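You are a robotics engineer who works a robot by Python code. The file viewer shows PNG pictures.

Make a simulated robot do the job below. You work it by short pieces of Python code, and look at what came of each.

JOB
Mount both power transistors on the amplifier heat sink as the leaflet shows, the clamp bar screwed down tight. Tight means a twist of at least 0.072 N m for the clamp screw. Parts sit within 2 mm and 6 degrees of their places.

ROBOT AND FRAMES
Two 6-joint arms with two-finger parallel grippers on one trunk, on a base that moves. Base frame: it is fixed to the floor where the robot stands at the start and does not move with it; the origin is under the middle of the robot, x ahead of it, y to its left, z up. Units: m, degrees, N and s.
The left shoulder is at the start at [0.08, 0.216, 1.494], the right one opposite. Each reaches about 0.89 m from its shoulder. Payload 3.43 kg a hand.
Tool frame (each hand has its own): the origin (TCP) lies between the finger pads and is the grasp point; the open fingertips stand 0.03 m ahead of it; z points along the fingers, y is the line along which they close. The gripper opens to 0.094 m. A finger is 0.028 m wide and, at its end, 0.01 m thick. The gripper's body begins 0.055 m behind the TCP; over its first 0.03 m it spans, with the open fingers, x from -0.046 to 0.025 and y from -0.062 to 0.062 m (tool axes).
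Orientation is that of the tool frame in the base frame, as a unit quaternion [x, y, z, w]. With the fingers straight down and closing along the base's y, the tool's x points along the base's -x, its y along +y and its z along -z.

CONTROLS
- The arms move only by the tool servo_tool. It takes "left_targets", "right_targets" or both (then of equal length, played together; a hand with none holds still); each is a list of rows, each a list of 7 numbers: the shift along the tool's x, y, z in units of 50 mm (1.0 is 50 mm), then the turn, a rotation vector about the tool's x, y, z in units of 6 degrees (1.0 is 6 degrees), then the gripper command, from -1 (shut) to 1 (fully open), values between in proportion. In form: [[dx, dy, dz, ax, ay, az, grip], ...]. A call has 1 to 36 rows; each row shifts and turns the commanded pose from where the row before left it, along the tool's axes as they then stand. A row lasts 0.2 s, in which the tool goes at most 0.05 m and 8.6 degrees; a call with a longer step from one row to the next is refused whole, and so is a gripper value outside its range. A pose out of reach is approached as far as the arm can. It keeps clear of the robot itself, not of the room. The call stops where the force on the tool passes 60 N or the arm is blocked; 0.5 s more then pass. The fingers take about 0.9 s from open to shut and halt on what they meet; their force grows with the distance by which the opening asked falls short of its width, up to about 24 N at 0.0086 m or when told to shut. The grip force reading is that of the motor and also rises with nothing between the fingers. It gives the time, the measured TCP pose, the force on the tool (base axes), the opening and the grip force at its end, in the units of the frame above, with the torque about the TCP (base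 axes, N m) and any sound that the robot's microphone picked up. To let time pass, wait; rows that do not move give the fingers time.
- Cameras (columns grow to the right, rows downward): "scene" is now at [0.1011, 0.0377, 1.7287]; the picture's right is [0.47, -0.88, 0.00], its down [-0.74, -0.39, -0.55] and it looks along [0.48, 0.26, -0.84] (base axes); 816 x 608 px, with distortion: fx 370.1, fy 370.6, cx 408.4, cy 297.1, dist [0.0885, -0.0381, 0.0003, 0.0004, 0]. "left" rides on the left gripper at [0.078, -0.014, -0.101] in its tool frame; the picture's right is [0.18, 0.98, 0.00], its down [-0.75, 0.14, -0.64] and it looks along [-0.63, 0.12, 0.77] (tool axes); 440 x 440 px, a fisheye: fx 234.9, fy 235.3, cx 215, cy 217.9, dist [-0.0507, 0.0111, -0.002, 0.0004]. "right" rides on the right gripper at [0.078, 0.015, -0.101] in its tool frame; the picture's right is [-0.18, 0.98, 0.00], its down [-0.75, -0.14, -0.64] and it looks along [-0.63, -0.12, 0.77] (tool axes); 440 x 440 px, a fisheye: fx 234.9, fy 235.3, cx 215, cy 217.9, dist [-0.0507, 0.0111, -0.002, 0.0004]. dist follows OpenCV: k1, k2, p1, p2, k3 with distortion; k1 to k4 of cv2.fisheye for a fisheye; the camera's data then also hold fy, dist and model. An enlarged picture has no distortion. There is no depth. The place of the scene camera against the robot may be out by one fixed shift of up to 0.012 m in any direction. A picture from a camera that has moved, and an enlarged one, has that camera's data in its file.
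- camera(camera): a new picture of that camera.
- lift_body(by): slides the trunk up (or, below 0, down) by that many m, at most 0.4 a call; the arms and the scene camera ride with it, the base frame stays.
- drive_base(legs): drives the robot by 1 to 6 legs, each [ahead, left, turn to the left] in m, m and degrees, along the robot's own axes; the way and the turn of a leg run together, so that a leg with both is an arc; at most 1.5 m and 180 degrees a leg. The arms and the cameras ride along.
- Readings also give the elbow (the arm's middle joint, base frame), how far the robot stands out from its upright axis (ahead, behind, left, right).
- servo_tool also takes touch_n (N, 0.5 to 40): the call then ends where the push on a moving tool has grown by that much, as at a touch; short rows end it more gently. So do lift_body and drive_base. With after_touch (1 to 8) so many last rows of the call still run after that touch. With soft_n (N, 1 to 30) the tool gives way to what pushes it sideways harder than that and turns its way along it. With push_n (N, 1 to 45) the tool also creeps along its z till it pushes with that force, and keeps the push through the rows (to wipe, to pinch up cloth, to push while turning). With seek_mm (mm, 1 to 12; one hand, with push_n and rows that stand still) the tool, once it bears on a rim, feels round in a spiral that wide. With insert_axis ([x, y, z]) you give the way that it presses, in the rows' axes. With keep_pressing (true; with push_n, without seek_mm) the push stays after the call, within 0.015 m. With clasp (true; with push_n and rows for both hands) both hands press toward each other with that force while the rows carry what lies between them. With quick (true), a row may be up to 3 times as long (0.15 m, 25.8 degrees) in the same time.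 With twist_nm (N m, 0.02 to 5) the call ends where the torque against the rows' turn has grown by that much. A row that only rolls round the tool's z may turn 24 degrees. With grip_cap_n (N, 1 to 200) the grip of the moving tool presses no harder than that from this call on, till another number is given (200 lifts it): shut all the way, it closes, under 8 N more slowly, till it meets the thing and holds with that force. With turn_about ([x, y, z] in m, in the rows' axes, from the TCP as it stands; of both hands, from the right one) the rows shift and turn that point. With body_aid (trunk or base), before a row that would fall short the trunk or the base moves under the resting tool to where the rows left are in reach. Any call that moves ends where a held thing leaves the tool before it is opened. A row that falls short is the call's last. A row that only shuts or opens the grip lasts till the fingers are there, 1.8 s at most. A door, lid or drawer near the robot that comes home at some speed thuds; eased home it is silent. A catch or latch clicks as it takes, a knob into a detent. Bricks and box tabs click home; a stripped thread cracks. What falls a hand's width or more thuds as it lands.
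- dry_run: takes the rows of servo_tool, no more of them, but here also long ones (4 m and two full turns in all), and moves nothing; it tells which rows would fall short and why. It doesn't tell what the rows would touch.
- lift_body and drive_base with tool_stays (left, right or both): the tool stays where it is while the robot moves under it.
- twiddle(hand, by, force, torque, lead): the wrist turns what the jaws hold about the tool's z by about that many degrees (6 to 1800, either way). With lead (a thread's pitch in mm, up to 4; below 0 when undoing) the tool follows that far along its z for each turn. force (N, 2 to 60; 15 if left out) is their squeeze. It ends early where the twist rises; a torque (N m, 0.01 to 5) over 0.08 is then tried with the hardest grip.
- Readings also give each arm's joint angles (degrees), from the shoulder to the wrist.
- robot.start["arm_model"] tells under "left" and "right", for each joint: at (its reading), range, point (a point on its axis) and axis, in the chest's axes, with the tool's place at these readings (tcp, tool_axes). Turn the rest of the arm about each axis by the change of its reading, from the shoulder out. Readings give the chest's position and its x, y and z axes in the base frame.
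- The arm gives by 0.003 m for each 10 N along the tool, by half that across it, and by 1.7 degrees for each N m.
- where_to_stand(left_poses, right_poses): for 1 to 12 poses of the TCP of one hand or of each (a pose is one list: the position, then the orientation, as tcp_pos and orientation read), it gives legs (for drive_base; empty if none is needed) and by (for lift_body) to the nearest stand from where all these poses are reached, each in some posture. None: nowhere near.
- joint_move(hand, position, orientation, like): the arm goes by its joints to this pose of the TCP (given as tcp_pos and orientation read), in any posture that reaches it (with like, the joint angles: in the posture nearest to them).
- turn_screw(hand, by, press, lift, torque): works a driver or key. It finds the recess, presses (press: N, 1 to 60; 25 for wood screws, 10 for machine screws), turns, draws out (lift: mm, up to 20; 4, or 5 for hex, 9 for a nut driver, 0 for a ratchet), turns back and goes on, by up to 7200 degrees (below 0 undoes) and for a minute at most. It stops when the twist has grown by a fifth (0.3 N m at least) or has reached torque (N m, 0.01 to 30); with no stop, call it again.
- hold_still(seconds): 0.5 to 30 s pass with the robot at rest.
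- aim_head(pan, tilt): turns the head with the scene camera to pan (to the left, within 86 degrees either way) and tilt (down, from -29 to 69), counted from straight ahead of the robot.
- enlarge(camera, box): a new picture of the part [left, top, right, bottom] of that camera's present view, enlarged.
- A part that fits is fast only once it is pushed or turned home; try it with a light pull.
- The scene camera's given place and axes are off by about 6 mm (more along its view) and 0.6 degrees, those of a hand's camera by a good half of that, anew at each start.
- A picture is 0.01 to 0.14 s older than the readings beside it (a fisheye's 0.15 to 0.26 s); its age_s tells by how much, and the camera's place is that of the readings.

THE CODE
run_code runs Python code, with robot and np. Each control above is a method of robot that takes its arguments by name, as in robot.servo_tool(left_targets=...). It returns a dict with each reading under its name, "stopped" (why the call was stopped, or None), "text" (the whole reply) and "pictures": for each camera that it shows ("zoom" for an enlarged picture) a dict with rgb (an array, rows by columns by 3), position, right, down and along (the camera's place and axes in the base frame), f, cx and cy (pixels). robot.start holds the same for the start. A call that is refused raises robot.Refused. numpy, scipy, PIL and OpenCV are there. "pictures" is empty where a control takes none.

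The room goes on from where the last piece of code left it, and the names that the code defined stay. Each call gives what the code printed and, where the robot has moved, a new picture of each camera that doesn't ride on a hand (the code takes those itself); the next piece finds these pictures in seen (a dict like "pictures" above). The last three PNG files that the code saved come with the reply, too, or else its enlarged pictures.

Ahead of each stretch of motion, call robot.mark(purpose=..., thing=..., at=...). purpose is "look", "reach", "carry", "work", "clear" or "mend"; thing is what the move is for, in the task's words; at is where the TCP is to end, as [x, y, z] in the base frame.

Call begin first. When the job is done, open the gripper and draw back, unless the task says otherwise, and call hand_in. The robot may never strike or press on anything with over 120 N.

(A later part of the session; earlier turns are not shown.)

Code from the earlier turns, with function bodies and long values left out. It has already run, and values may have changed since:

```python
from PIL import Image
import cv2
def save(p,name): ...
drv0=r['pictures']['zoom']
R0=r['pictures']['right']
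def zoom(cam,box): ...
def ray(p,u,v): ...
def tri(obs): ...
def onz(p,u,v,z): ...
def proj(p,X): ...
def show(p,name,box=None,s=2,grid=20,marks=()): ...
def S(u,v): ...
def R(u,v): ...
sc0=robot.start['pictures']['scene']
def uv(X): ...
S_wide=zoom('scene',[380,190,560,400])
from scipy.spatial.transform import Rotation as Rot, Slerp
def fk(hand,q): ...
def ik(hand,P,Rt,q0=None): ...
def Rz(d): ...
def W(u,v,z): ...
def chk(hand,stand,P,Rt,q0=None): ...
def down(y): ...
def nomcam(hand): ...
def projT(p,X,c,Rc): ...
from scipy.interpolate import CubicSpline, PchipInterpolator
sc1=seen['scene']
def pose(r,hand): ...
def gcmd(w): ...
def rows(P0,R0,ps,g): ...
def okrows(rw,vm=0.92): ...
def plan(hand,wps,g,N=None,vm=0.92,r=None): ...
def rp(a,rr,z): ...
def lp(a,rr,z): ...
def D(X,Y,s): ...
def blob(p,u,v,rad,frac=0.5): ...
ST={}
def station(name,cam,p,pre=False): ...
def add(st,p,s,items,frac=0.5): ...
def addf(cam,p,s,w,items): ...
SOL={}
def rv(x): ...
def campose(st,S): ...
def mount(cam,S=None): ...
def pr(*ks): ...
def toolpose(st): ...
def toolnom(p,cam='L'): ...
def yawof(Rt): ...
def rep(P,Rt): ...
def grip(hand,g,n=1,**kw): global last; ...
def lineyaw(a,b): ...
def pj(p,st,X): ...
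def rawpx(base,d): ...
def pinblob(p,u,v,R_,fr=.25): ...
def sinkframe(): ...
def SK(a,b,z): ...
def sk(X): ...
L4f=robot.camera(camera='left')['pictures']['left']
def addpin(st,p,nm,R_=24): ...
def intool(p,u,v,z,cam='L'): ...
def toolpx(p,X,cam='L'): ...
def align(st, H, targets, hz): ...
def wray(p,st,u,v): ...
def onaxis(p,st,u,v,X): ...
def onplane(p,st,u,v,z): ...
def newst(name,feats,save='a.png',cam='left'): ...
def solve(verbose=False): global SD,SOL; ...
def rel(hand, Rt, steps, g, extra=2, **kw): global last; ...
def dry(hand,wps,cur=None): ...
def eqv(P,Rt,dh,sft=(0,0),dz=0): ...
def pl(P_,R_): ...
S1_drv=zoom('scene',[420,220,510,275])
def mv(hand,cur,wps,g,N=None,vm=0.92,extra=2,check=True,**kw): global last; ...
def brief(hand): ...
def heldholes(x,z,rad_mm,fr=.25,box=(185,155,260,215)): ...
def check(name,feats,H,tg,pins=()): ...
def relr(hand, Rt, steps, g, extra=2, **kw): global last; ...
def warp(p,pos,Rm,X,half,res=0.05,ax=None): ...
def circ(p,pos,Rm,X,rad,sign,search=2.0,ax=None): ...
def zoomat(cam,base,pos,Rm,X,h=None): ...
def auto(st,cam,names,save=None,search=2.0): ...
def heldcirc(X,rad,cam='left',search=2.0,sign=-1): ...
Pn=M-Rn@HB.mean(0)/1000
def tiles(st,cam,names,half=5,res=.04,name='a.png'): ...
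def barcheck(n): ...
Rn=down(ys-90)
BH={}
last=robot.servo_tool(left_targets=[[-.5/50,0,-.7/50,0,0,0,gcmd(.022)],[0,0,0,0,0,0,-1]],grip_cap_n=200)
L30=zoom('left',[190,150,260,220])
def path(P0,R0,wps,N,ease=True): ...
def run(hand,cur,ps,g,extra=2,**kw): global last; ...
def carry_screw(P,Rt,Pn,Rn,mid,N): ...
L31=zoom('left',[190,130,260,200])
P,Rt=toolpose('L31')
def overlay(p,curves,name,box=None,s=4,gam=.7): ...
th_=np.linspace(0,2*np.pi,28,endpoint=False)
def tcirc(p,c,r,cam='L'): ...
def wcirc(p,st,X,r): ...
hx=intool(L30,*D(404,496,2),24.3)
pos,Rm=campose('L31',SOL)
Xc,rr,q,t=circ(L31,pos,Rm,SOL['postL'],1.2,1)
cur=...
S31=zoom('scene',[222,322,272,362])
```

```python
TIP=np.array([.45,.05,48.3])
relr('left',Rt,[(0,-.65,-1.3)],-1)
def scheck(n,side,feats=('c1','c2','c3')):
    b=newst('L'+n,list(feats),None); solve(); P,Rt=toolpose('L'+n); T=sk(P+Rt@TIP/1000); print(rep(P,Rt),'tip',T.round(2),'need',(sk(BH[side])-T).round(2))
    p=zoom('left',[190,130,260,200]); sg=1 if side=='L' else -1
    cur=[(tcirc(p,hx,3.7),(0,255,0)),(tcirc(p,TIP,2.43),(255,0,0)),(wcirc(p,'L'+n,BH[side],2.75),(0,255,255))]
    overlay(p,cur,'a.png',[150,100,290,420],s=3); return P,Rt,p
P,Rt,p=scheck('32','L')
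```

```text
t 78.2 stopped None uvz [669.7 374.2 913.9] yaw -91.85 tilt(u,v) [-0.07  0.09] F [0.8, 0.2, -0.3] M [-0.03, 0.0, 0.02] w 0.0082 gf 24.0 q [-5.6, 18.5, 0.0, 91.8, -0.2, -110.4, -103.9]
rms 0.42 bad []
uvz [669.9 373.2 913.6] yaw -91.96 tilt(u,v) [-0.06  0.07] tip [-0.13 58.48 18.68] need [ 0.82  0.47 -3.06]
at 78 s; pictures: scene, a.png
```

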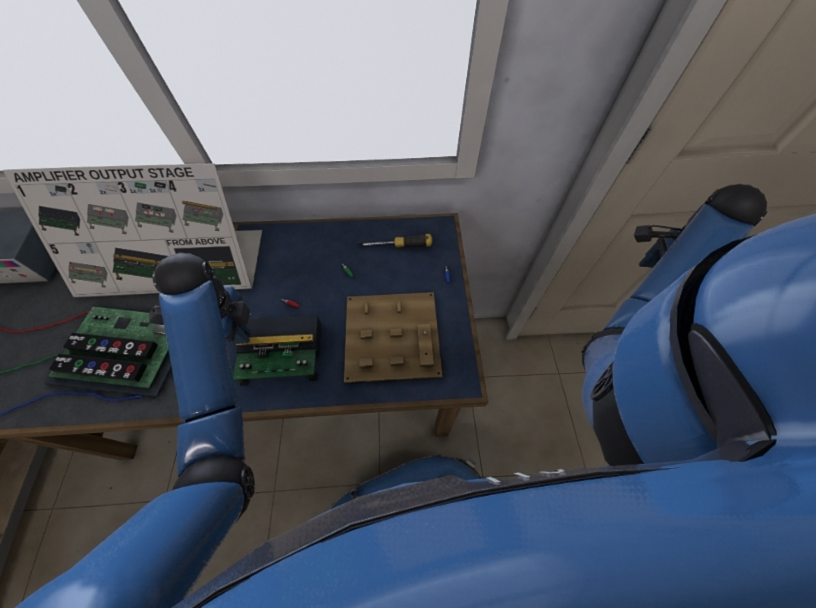

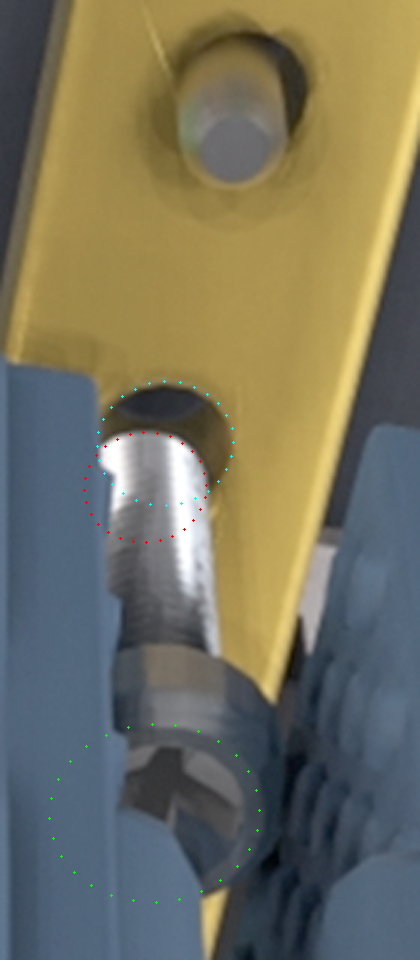

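```python
BHS={'L':(0.46,58.8,16),'R':(0.19,-59.2,16)}
def scheck(n,side,feats=('c1','c2','c3')):
    b=newst('L'+n,list(feats),None); solve(); P,Rt=toolpose('L'+n); T=sk(P+Rt@TIP/1000); print(rep(P,Rt),'tip',T.round(2),'need',(np.array(BHS[side])-T).round(2))
    p=zoom('left',[190,130,260,200])
    cur=[(tcirc(p,hx,3.7),(0,255,0)),(tcirc(p,TIP,2.43),(255,0,0)),(wcirc(p,'L'+n,SK(*BHS[side]),2.75),(0,255,255))]
    overlay(p,cur,'a.png',[150,100,290,420],s=3); return P,Rt,p
robot.mark(purpose='carry',thing='clamp screw',at=(P+[0,0,-.019]).tolist())
relr('left',Rt,[(.45,.25,-.8),(0,0,-1.2),(0,0,-1.2),(0,0,-1.5),(0,0,-2),(0,0,-3),(0,0,-3),(0,0,-3),(0,0,-2),(0,0,-1.5),(0,0,-1)],-1,touch_n=3)
P,Rt,p=scheck('33','L')
```

```text
t 81.1 stopped stopped in row 12 (left hand): the force on the tool changed by as much as was asked; the commanded pose now lies on the row's line, as far along as the tool got uvz [671.3 376.1 896.7] yaw -91.85 tilt(u,v) [-0.07  0.09] F [0.6, 0.1, 0.8] M [-0.05, 0.02, 0.0] w 0.0082 gf 24.3 q [-5.4, 18.2, 0.0, 89.1, -0.2, -107.3, -104.0]
  >> stopped in row 12 (left hand): the force on the tool changed by as much as was asked; the commanded pose now lies on the row's line, as far along as the tool got
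rms 0.42 bad []
uvz [670.4 374.6 896.3] yaw -91.88 tilt(u,v) [-0.07  0.07] tip [ 0.25 59.79  1.46] need [ 0.21 -0.99 14.54]
at 81 s; pictures: scene, a.png
```

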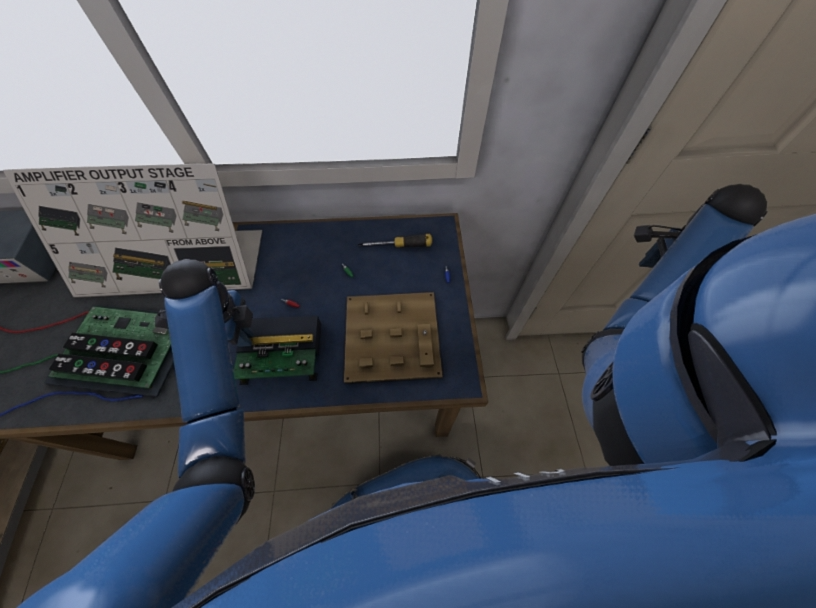

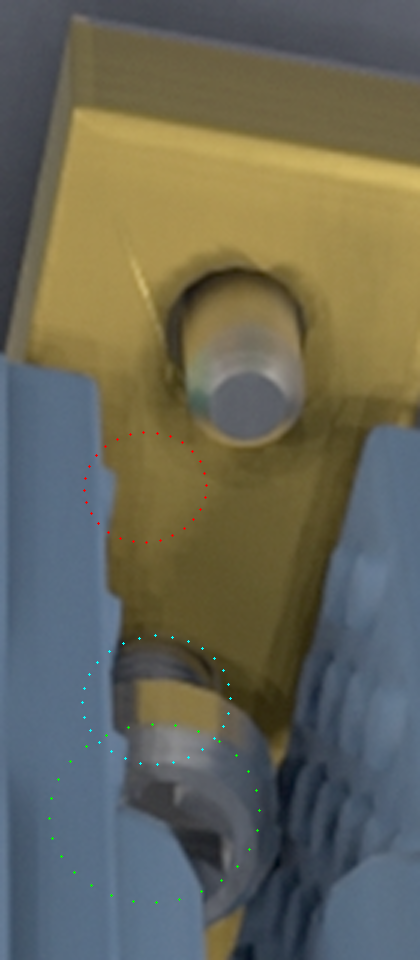

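```python
robot.mark(purpose='clear',thing='clamp screw',at=(P+[0,0,.02]).tolist())
grip('left',gcmd(.022))
b=newst('L34',['c1','c2','c3'],None); solve(); P,Rt=toolpose('L34'); print(rep(P,Rt),sk(P))
L34=zoom('left',[190,130,260,200]); 
cur=[(wcirc(L34,'L34',SK(0,59,z),3.7),c) for z,c in ((25,(0,255,0)),)]+[(wcirc(L34,'L34',SK(0,59,16),2.75),(0,255,255))]
overlay(L34,cur,'a.png',[130,180,310,440],s=3.5)
```

```text
t 81.7 stopped None uvz [671.6 376.  896.4] yaw -91.85 tilt(u,v) [-0.07  0.09] F [-0.2, 0.1, 0.4] M [0.02, -0.01, 0.04] w 0.0223 gf 0.1 q [-5.4, 18.2, 0.0, 89.0, -0.2, -107.2, -104.0]
rms 0.42 bad []
uvz [670.6 374.6 895.9] yaw -91.88 tilt(u,v) [-0.08  0.08] [ 0.416  59.3294 49.5386]
at 82 s; pictures: scene, a.png
```

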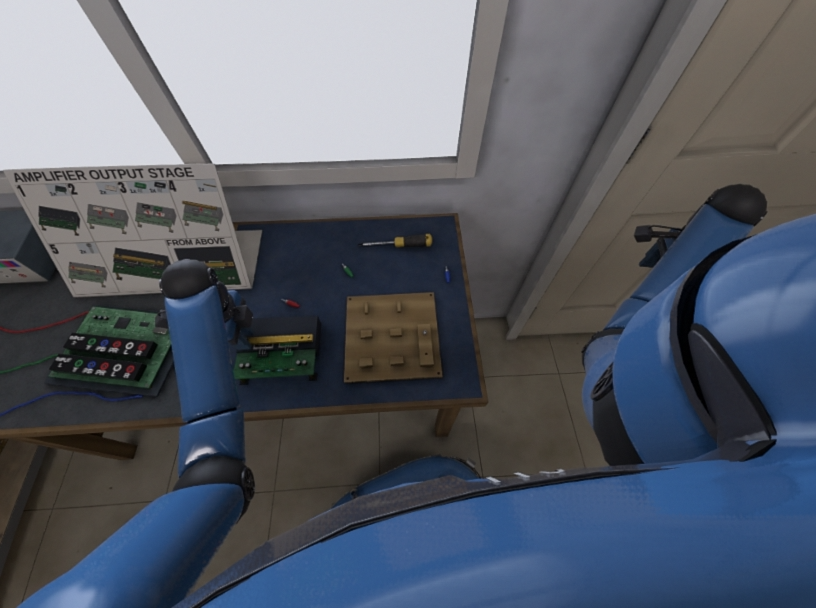

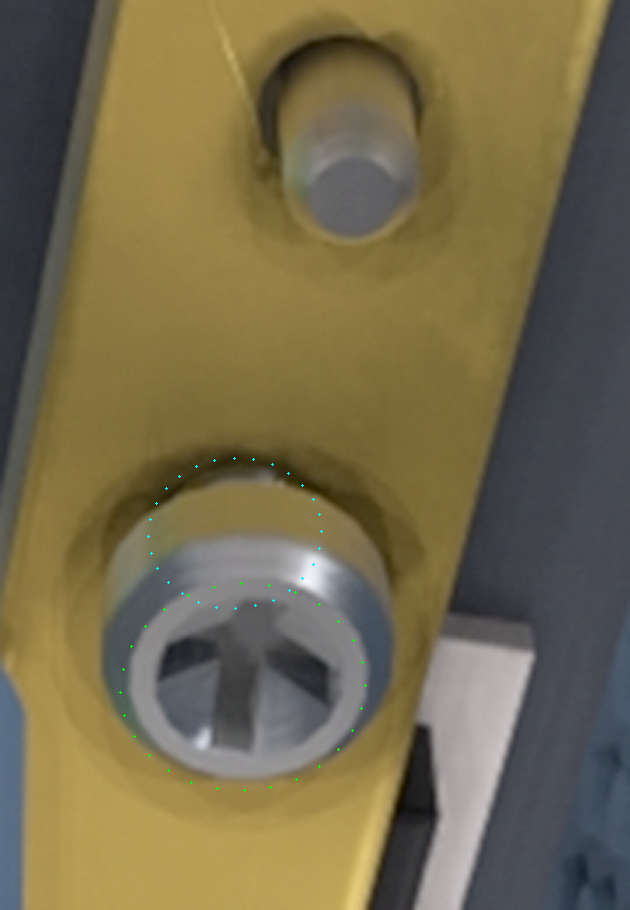

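```python
C,Rs,ys=sinkframe(); Rn=down(ys-90); tg=SOL['s2']+W(0,.0003,.0250)
robot.mark(purpose='reach',thing='second clamp screw',at=tg.tolist())
mv('left',(P,Rt),[(P+[0,0,.013],Rt),(SK(0,20,66),Rn),(SK(2,-120,63),Rn),(tg+W(0,.03,.030),Rn),(tg+[0,0,.012],Rn),(tg,Rn)],gcmd(.022),N=15)
b=newst('L35',['tNR','tFR'],'a.png'); solve()
L35=zoom('left',[190,150,260,220]); show(L35,'b.png',s=2,grid=40,marks=[pj(L35,'L35',SOL['s2'])[0]])
P,Rt=toolpose('L35'); print(rep(P,Rt),Rt.T@(SOL['s2']-P)*1000)
S35=zoom('scene',[228,325,278,365]); show(S35,'c.png',s=1.2,grid=0,marks=[pj(S35,'S29',SK(0,59,24.5))[0]])
```

```text
t 85.2 stopped None uvz [670.7 -17.4 858.4] yaw -91.94 tilt(u,v) [-0.14  0.18] F [0.0, -0.5, 0.1] M [-0.04, 0.04, 0.0] w 0.0223 gf 0.1 q [-50.7, 31.6, 0.0, 61.0, -0.1, -92.7, -58.7]
rms 0.42 bad []
uvz [670.5 -17.3 857.5] yaw -91.81 tilt(u,v) [-0.08  0.09] [ 0.3294 -0.784  25.4295]
at 85 s; pictures: scene, a.png, b.png, c.png
```

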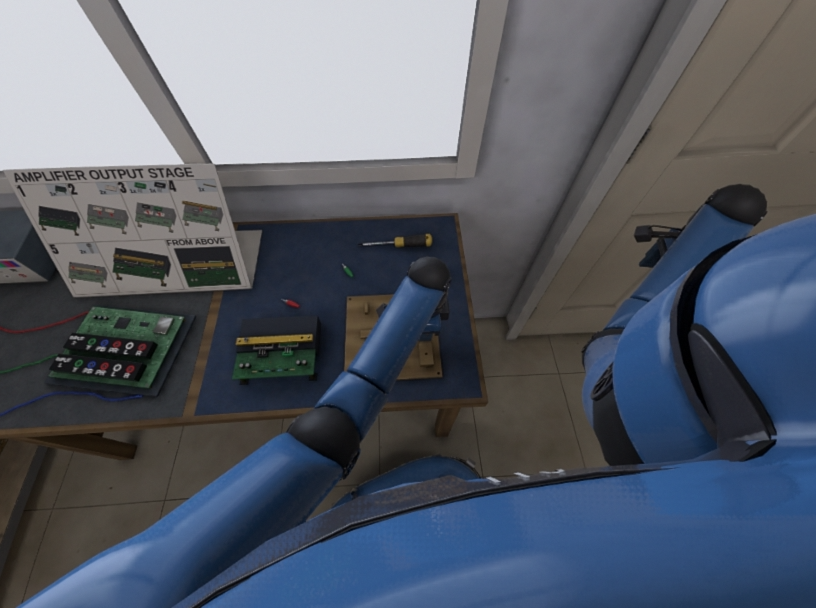

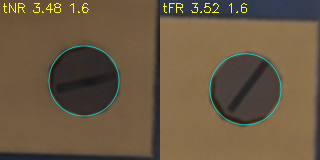

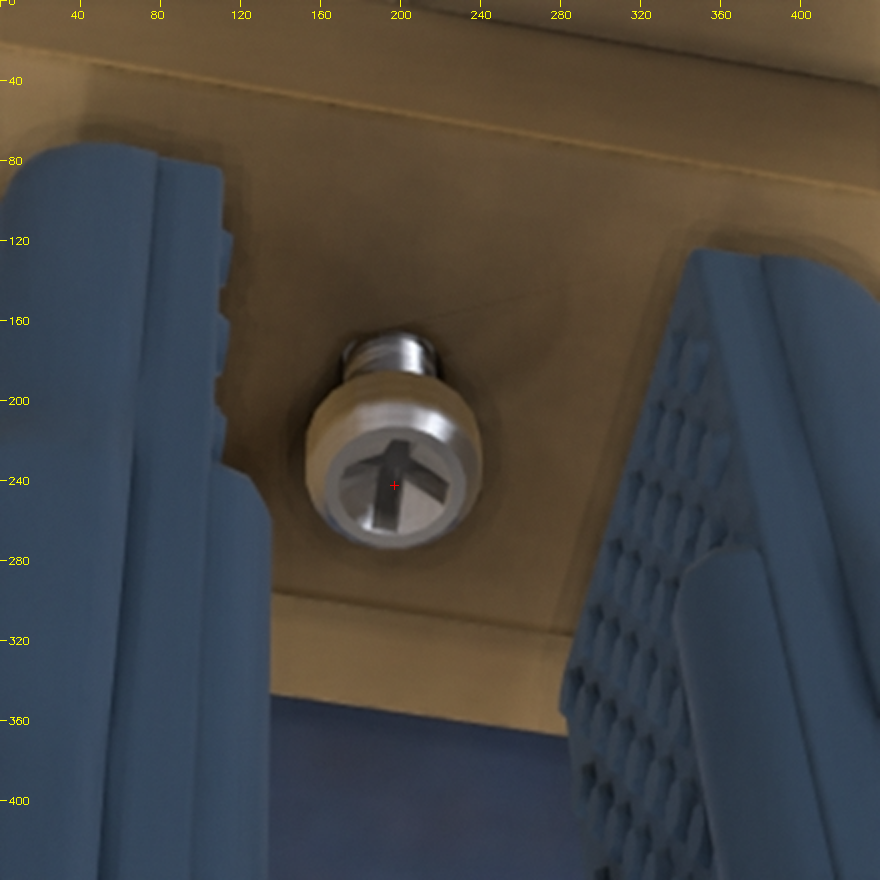

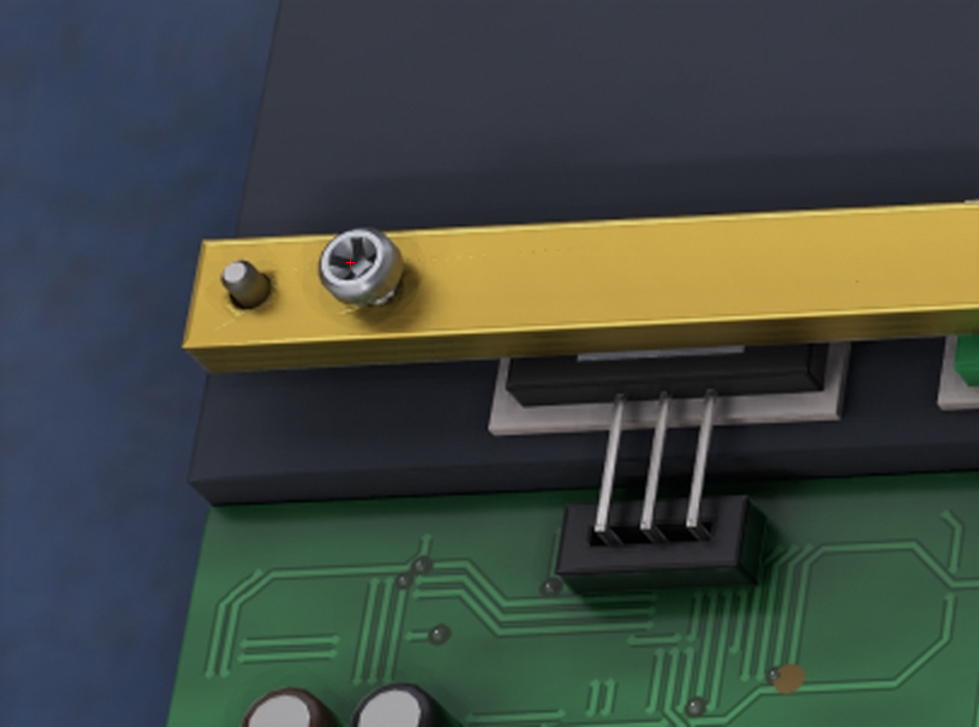

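```python
last=robot.servo_tool(left_targets=[[0,-.7/50,.8/50,0,0,0,gcmd(.022)],[0,0,0,0,0,0,-1]],grip_cap_n=200); brief('left')
L36=zoom('left',[190,150,260,220]); show(L36,'b.png',s=2,grid=40)
b=newst('L36',['tNR','tFR'],None); b=newst('S36',['c1','c2','c3','c4','tNL','tFL'],None,'scene'); solve(); P,Rt=toolpose('L36'); hx=Rt.T@(SOL['s2']-P)*1000; print(rep(P,Rt),hx)
S36=zoom('scene',[230,310,325,375]); pos,Rm=campose('S36',SOL); Xc,rr,q,t=circ(S36,pos,Rm,SK(0,-59,16),2.75,-1); print(sk(Xc),rr); BHS['R']=tuple(sk(Xc))
if .007<last['left_gripper_width']<.0105:
    C,Rs,ys=sinkframe(); Rn=down(ys-90); TIP=np.array([hx[0],0,hx[2]+24])
    Pn=SK(*BHS['R'])+[0,0,.004]-Rn@TIP/1000
    robot.mark(purpose='carry',thing='second clamp screw',at=Pn.tolist())
    carry_screw(P,Rt,Pn,Rn,[(P+W(0,.02,.038),Rt),(W(.668,.08,.914),Rn),(SK(0,-130,80),Rn),(SK(0,-82,80),Rn)],11)
    P,Rt,p=scheck('37','R',('c1','c2','c3','c4')); show(p,'c.png',s=2,grid=40)
```

```text
t 86.0 stopped None uvz [670.3 -15.4 855.5] yaw -91.94 tilt(u,v) [-0.14  0.18] F [0.2, -0.5, 0.4] M [-0.05, 0.03, -0.01] w 0.0083 gf 23.8 q [-50.6, 31.4, 0.0, 61.1, -0.1, -92.6, -58.7]
rms 0.42 bad []
uvz [669.7 -16.6 855.7] yaw -91.82 tilt(u,v) [-0.09  0.16] [-0.3747  0.043  23.6214]
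[  0.1611 -59.2912  16.    ] 2.660564046553118
t 89.4 stopped None uvz [666.6 256.9 914.5] yaw -91.94 tilt(u,v) [-0.14  0.18] F [-0.2, -0.3, -0.2] M [-0.02, -0.02, 0.01] w 0.0083 gf 24.3 q [-20.2, 16.4, 0.0, 95.0, -0.2, -111.6, -89.2]
out c1
out c2
rms 0.42 bad []
uvz [665.  256.1 914.5] yaw -91.82 tilt(u,v) [-0.13  0.11] tip [ -1.54 -59.67  20.48] need [ 1.7   0.38 -4.48]
at 89 s; pictures: scene, b.png, a.png, c.png
```

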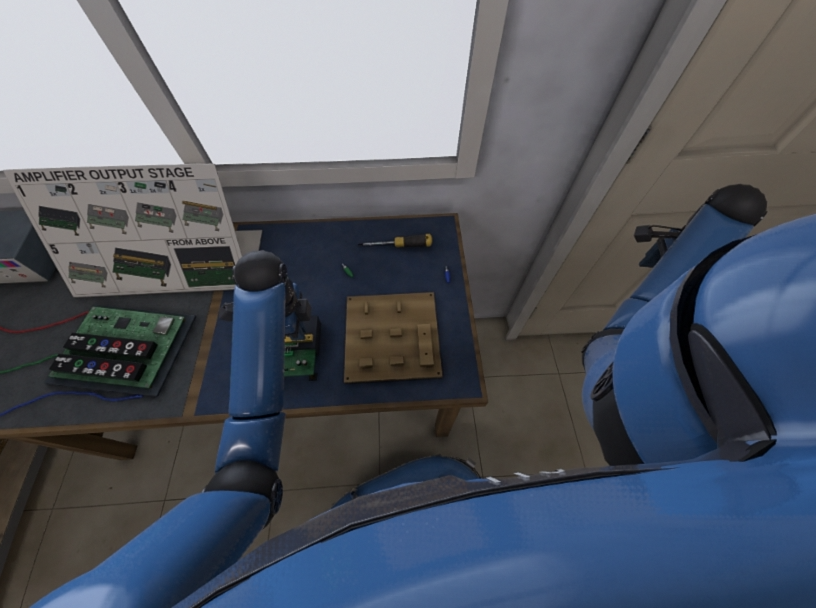

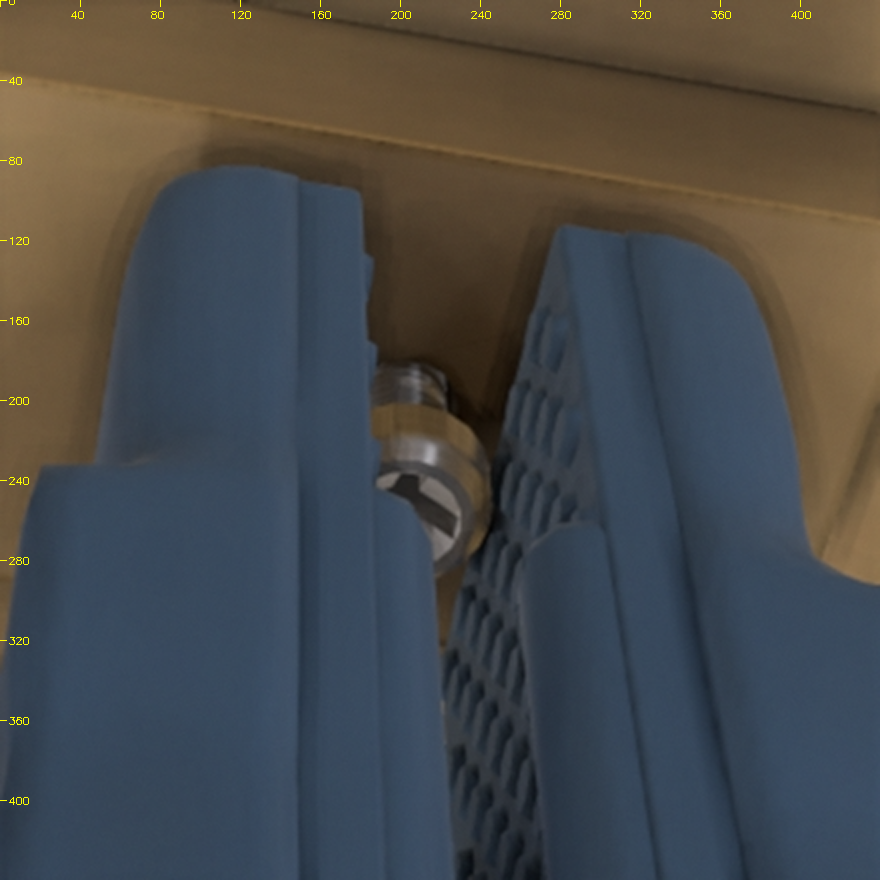

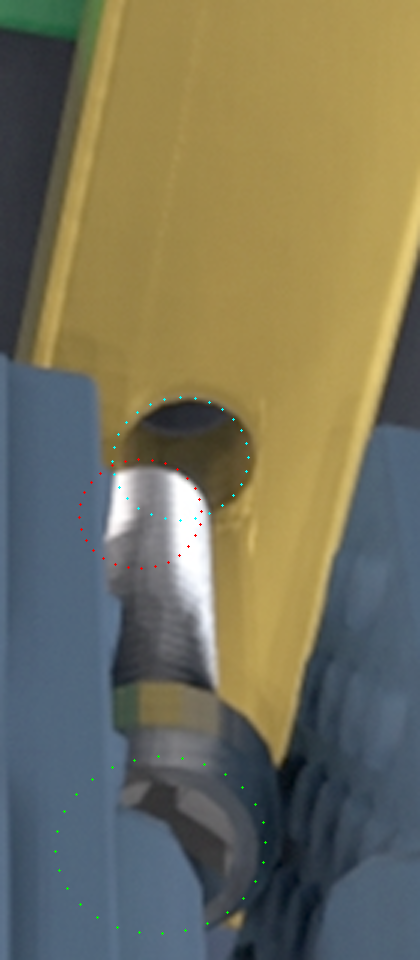

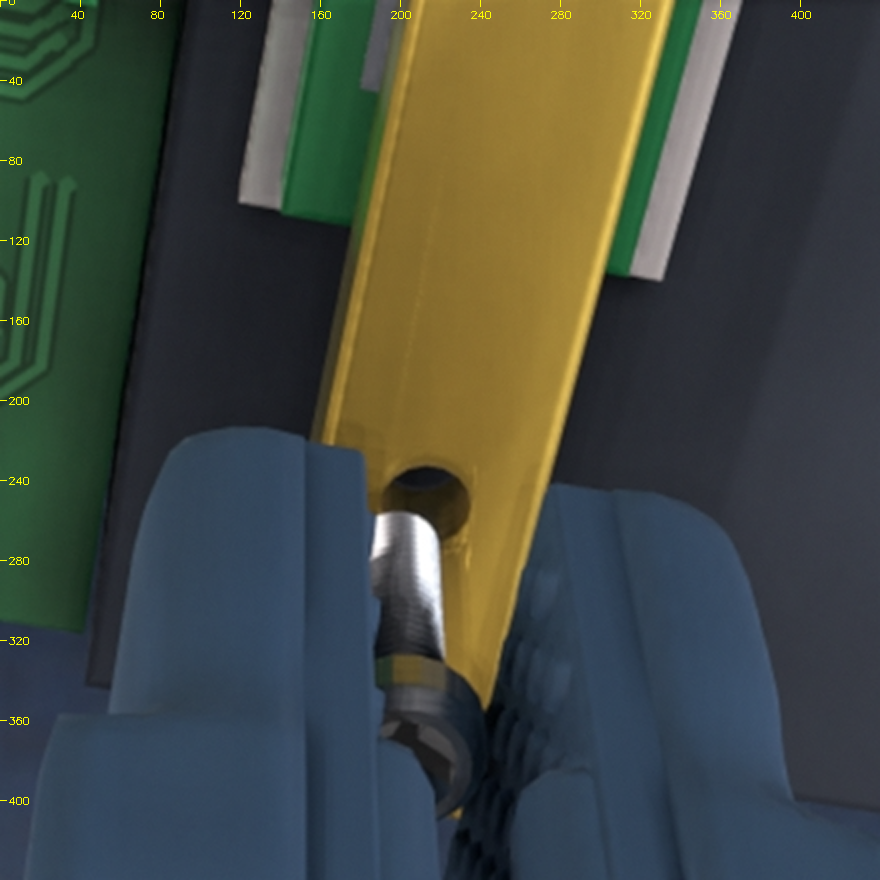

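```python
TIP=np.array([-.65,.35,47.6]); BHS['R']=(.3,-59.3,16)
relr('left',Rt,[(1.4,.45,-2.0)],-1)
P,Rt,p=scheck('38','R',('c3','c4'))
```

```text
t 90.0 stopped None uvz [667.4 257.9 911.6] yaw -91.94 tilt(u,v) [-0.14  0.18] F [0.2, 0.3, -0.2] M [0.01, 0.01, 0.02] w 0.0083 gf 23.7 q [-20.2, 16.7, 0.0, 94.2, -0.2, -111.0, -89.2]
rms 0.42 bad []
uvz [667.5 257.  911.3] yaw -91.81 tilt(u,v) [-0.08  0.04] tip [  1.28 -59.02  17.37] need [-0.98 -0.28 -1.37]
at 90 s; pictures: scene, a.png
```

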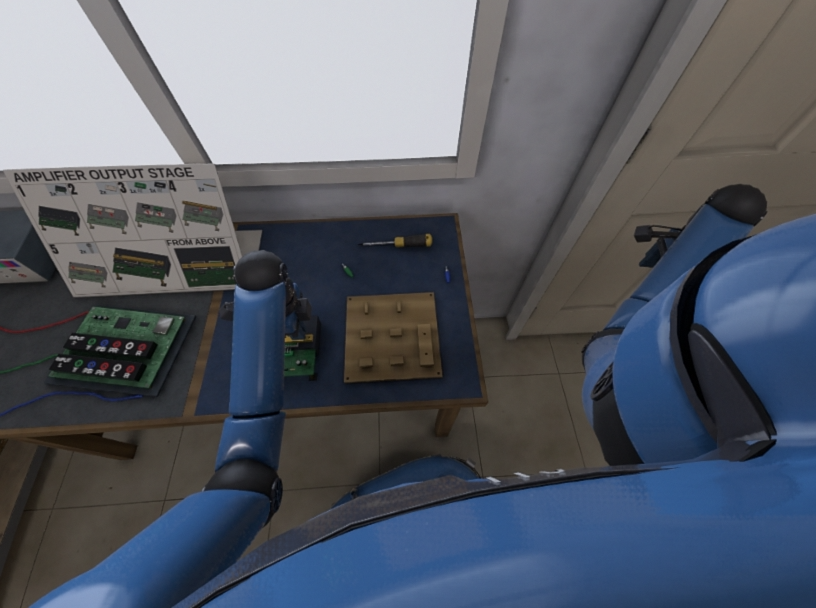

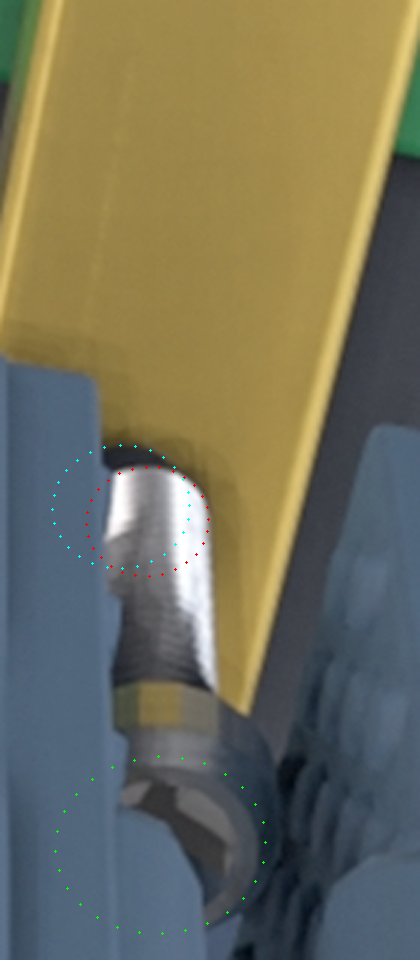

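```python
robot.mark(purpose='carry',thing='second clamp screw',at=(P+[0,0,-.017]).tolist())
relr('left',Rt,[(-.8,-.25,0),(0,0,-.8),(0,0,-1.2),(0,0,-1.5),(0,0,-2),(0,0,-3),(0,0,-3),(0,0,-3),(0,0,-2),(0,0,-1.5),(0,0,-1)],-1,touch_n=3)
P,Rt,p=scheck('39','R',('c3','c4'))
```

```text
t 92.7 stopped stopped in row 11 (left hand): the force on the tool changed by as much as was asked; the commanded pose now lies on the row's line, as far along as the tool got uvz [666.1 258.3 894. ] yaw -91.94 tilt(u,v) [-0.32  0.05] F [-0.5, -0.2, -1.2] M [-0.03, 0.04, -0.02] w 0.0083 gf 23.9 q [-20.2, 15.8, 0.0, 92.1, -0.2, -108.1, -89.2]
  >> stopped in row 11 (left hand): the force on the tool changed by as much as was asked; the commanded pose now lies on the row's line, as far along as the tool got
rms 0.42 bad []
uvz [666.6 256.3 893.7] yaw -91.73 tilt(u,v) [-0.1   0.14] tip [  0.43 -59.68  -0.29] need [-0.13  0.38 16.29]
at 93 s; pictures: scene, a.png
```

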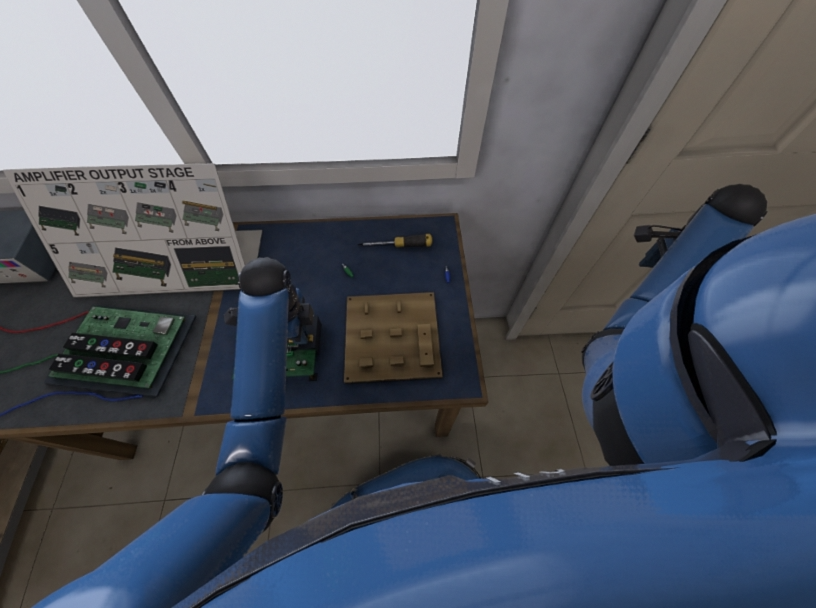

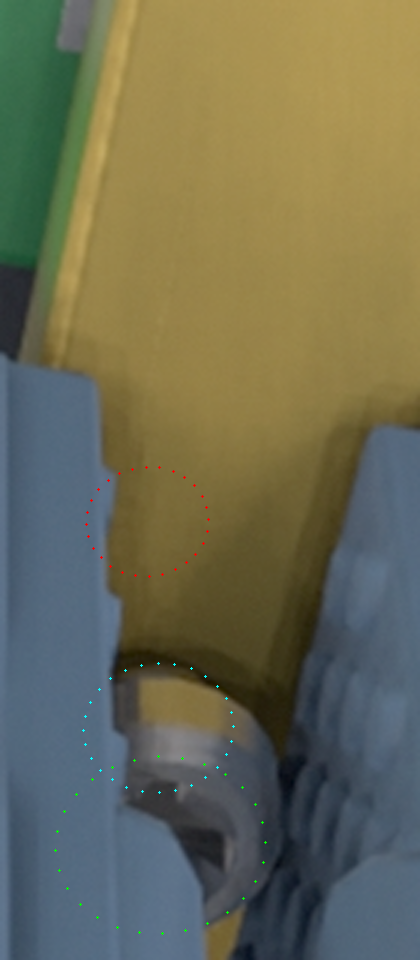

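```python
robot.mark(purpose='clear',thing='second clamp screw',at=(P+[0,0,.03]).tolist())
grip('left',gcmd(.024))
b=newst('L40',['c3','c4'],None); b=newst('S40',['tNL','tFL','tNR','tFR'],None,'scene'); sc2=b; solve(); P,Rt=toolpose('L40'); print(sk(P))
L40=zoom('left',[190,150,260,220])
overlay(L40,[(wcirc(L40,'L40',SK(0,-59,24),3.7),(0,255,0)),(wcirc(L40,'L40',SK(0,-59,16),2.75),(0,255,255))],'a.png',[110,120,310,360],s=3)
S40d=zoom('scene',[350,215,445,270]); show(S40d,'b.png',s=1.5,grid=50)
def cray(p,st,u,v):
    o,d=ray(p,u,v); s=ST[st]; pos,Rm=campose(st,SOL); return pos,Rm@(s['R'].T@d)
def tri2(L):
    A=np.zeros((3,3));b=np.zeros(3)
    for o,d in L: M=np.eye(3)-np.outer(d,d); A+=M; b+=M@o
    X=np.linalg.solve(A,b); return X,[round(1000*np.linalg.norm((np.eye(3)-np.outer(d,d))@(X-o)),1) for o,d in L]
X,e=tri2([cray(sc0,'S0',532,198),cray(sc1,'S1',562,193),cray(sc2,'S40',475,177)]); print('window corner',uv(X),e)
S40w=zoom('scene',[380,130,520,260]); show(S40w,'c.png',s=1,grid=0)
```

```text
t 93.6 stopped None uvz [668.  258.  894.1] yaw -91.94 tilt(u,v) [-0.32  0.05] F [-0.1, 0.0, -0.1] M [0.04, 0.0, -0.04] w 0.0239 gf 0.1 q [-20.2, 16.0, 0.0, 92.0, -0.2, -108.1, -89.2]
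rms 0.43 bad []
[  0.8673 -58.4381  47.885 ]
window corner [ 1.0026 -0.169   0.9777] [np.float64(0.8), np.float64(1.3), np.float64(2.1)]
at 94 s; pictures: scene, a.png, b.png, c.png
```

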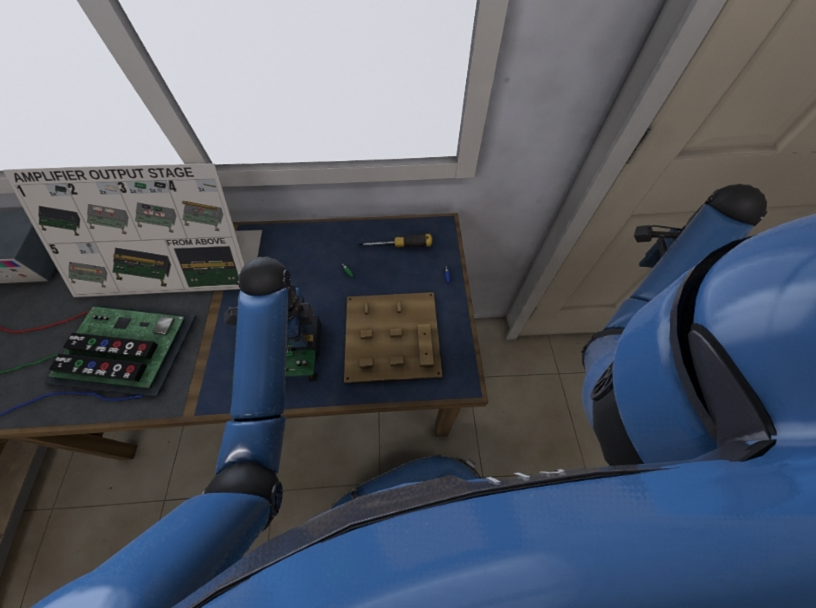

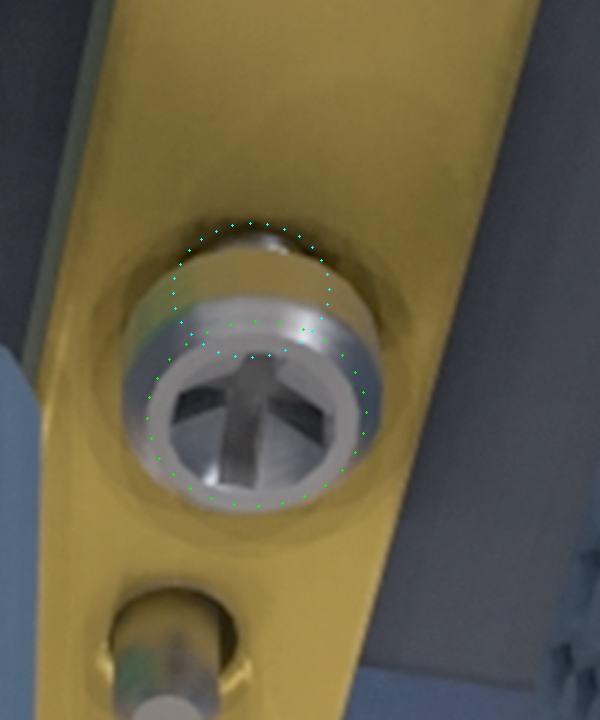

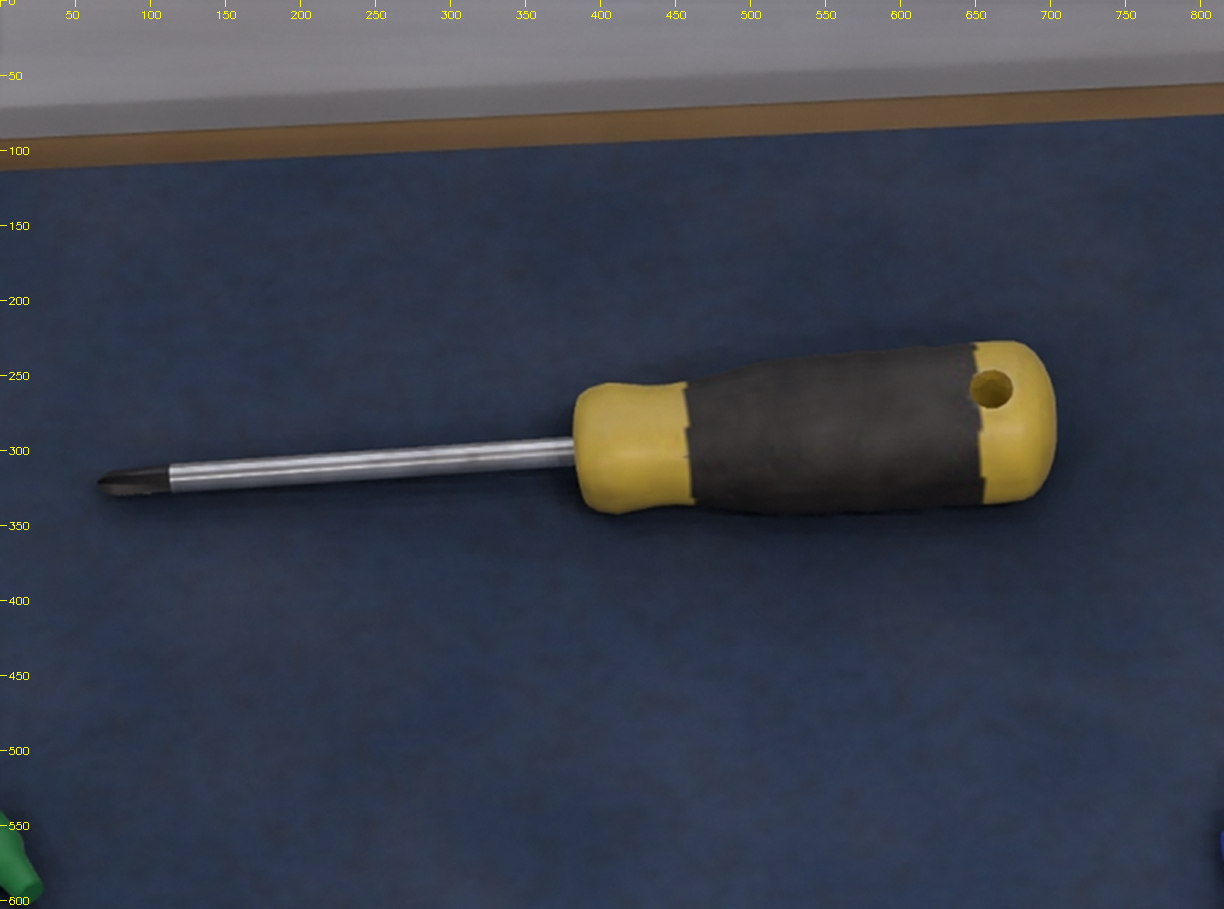

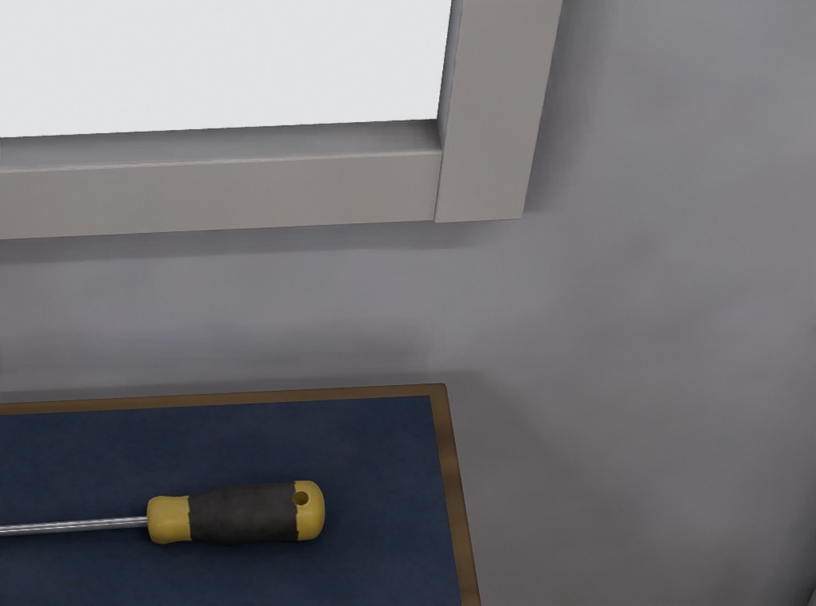

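```python
X,e=tri2([wray(S_wide,'S0',*D(885,48,1.5)),wray(S40w,'S40',522,218),cray(sc1,'S1',562,193)]); print('window corner',uv(X),e)
X2,e=tri2([wray(S_wide,'S0',*D(817,39,1.5)),wray(S40w,'S40',435,222)]); print('corner2',uv(X2),e)
print('table back right',uv(onplane(S40w,'S40',444,384,.802)),uv(onplane(S_wide,'S0',*D(803,168,1.5),.802)))
print('rail top edge',uv(onaxis(S40w,'S40',441,151,X2)))
for nm,L in {'tip':[(drv0,'S0',129,210,1),(S1_drv,'S1',83,403,1.5),(S40d,'S40',96,483,1.5)],'black':[(drv0,'S0',171,216,1),(S1_drv,'S1',162,408,1.5),(S40d,'S40',169,478,1.5)],'hole':[(drv0,'S0',648,266,1),(S1_drv,'S1',1058,459,1.5),(S40d,'S40',991,388,1.5)]}.items():
    X,e=tri2([wray(p,st,*D(a,b,s)) for p,st,a,b,s in L]); print(nm,uv(X),e)
for z in (.815,.819):
    print([uv(onplane(S40d,'S40',*D(a,b,1.5),z)).round(4) for a,b in ((96,483),(574,451),(975,423),(1057,419))])
```

```text
window corner [ 1.0391 -0.1815  0.9412] [np.float64(1.7), np.float64(1.5), np.float64(2.7)]
corner2 [ 1.0619 -0.1379  0.9195] [np.float64(0.6), np.float64(0.6)]
table back right [ 1.0489 -0.1539  0.802 ] [ 1.0478 -0.1548  0.802 ]
rail top edge [ 1.0622 -0.1364  0.9692]
tip [0.9569 0.1366 0.8064] [np.float64(0.2), np.float64(0.4), np.float64(0.5)]
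black [0.9567 0.1209 0.807 ] [np.float64(0.3), np.float64(0.2), np.float64(0.5)]
hole [ 0.9458 -0.0529  0.831 ] [np.float64(0.0), np.float64(0.0), np.float64(0.0)]
[array([0.9507, 0.136 , 0.815 ]), array([0.9499, 0.0349, 0.815 ]), array([ 0.9496, -0.0505,  0.815 ]), array([ 0.949 , -0.0679,  0.815 ])]
[array([0.9475, 0.1355, 0.819 ]), array([0.9467, 0.0349, 0.819 ]), array([ 0.9464, -0.05  ,  0.819 ]), array([ 0.9459, -0.0674,  0.819 ])]
at 94 s; pictures: none, as the robot has not moved
```

```python
bL=robot.camera(camera='left')['pictures']['left']; show(bL,'a.png',s=2,grid=40)
show(R0,'b.png',box=[220,180,440,360],s=4,grid=20)
show(L4f,'c.png',box=[0,200,160,400],s=4,grid=20)
```

```text
at 94 s; pictures: a.png, b.png, c.png
```

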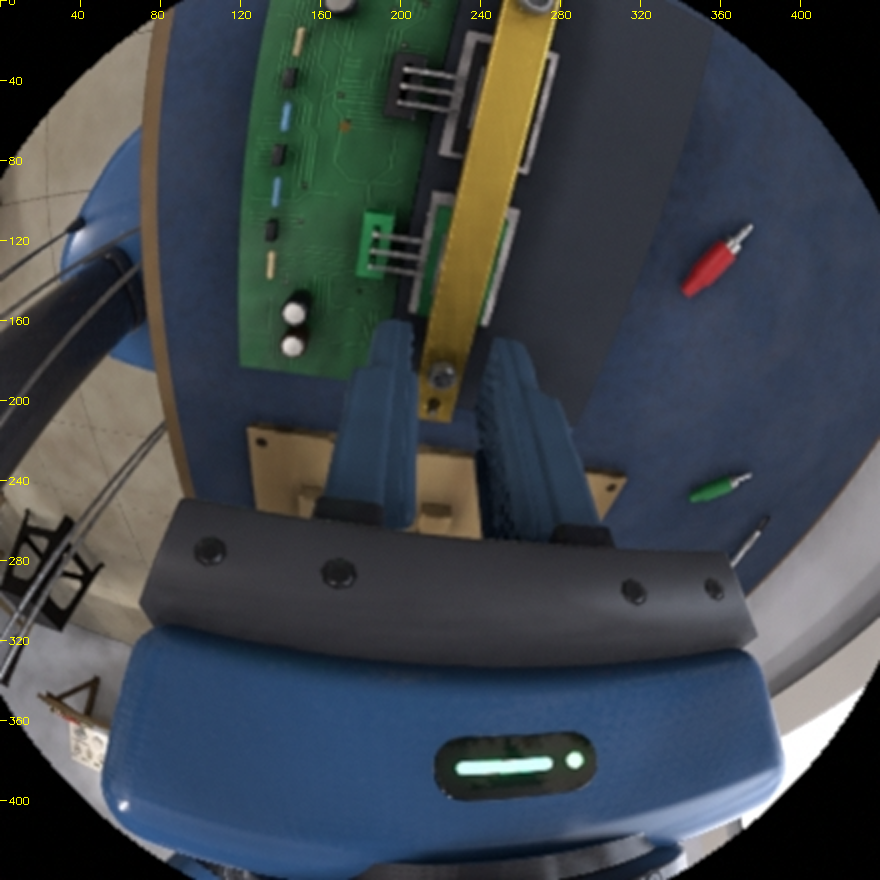

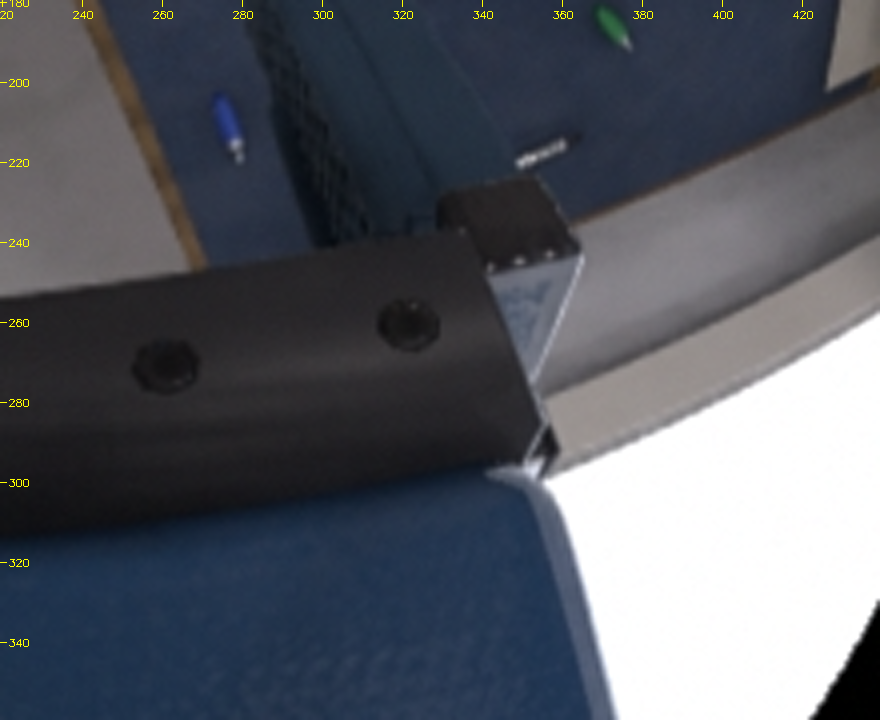

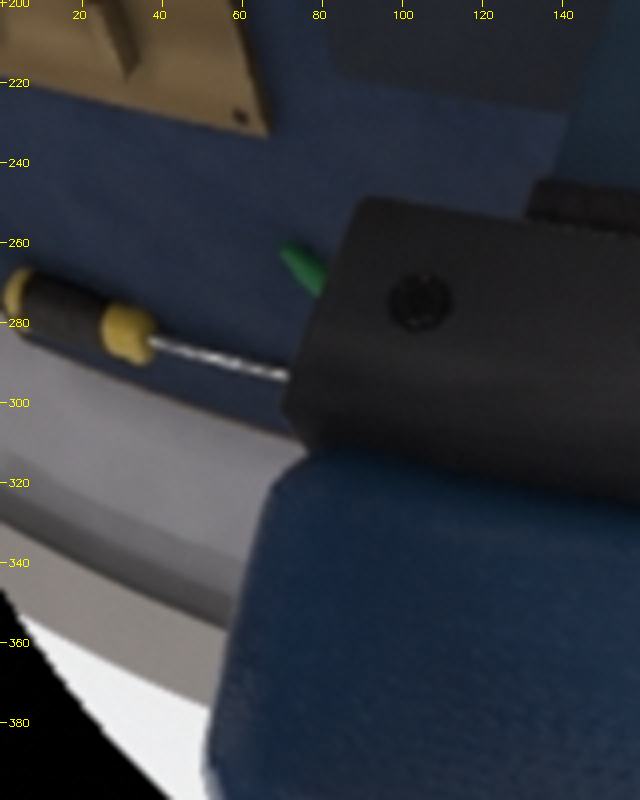

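```python
Rs=sinkframe()[1]
def cross2(r1_,r2_):
    (o1,d1),(o2,d2)=r1_,r2_; f=lambda x:(Rs.T@x)[[0,2]]
    t=np.linalg.solve(np.c_[f(d1),-f(d2)],f(o2)-f(o1)); return uv(o1+t[0]*d1)
print('rail bottom',cross2(wray(S40w,'S40',100,234),cray(L4f,'L4',30,346)),cross2(wray(S40w,'S40',100,234),cray(R0,'R0',400,257)))
print('rail top',cross2(wray(S40w,'S40',100,167),cray(L4f,'L4',30,365)))
def planeof(a,b): return a[0],np.cross(a[1],b[1])
def hit(r_,pl_): o,d=r_; return o+d*((pl_[0]-o)@pl_[1])/(d@pl_[1])
plL=planeof(cray(L4f,'L4',38,284.7),cray(L4f,'L4',70,293))
for a,b in ((96,483),(169,478),(574,451),(975,423)): print(uv(hit(wray(S40d,'S40',*D(a,b,1.5)),plL)))
Lt=zoom('left',[355,250,400,295]); show(Lt,'a.png',s=1.5,grid=40)
```

```text
rail bottom [1.0716 0.0489 0.9189] [1.0926 0.049  0.8994]
rail top [1.074  0.0459 0.9634]
[0.9593 0.1372 0.8041]
[0.9585 0.1215 0.805 ]
[0.9535 0.0348 0.8104]
[ 0.9493 -0.0504  0.8154]
at 94 s; pictures: a.png
```

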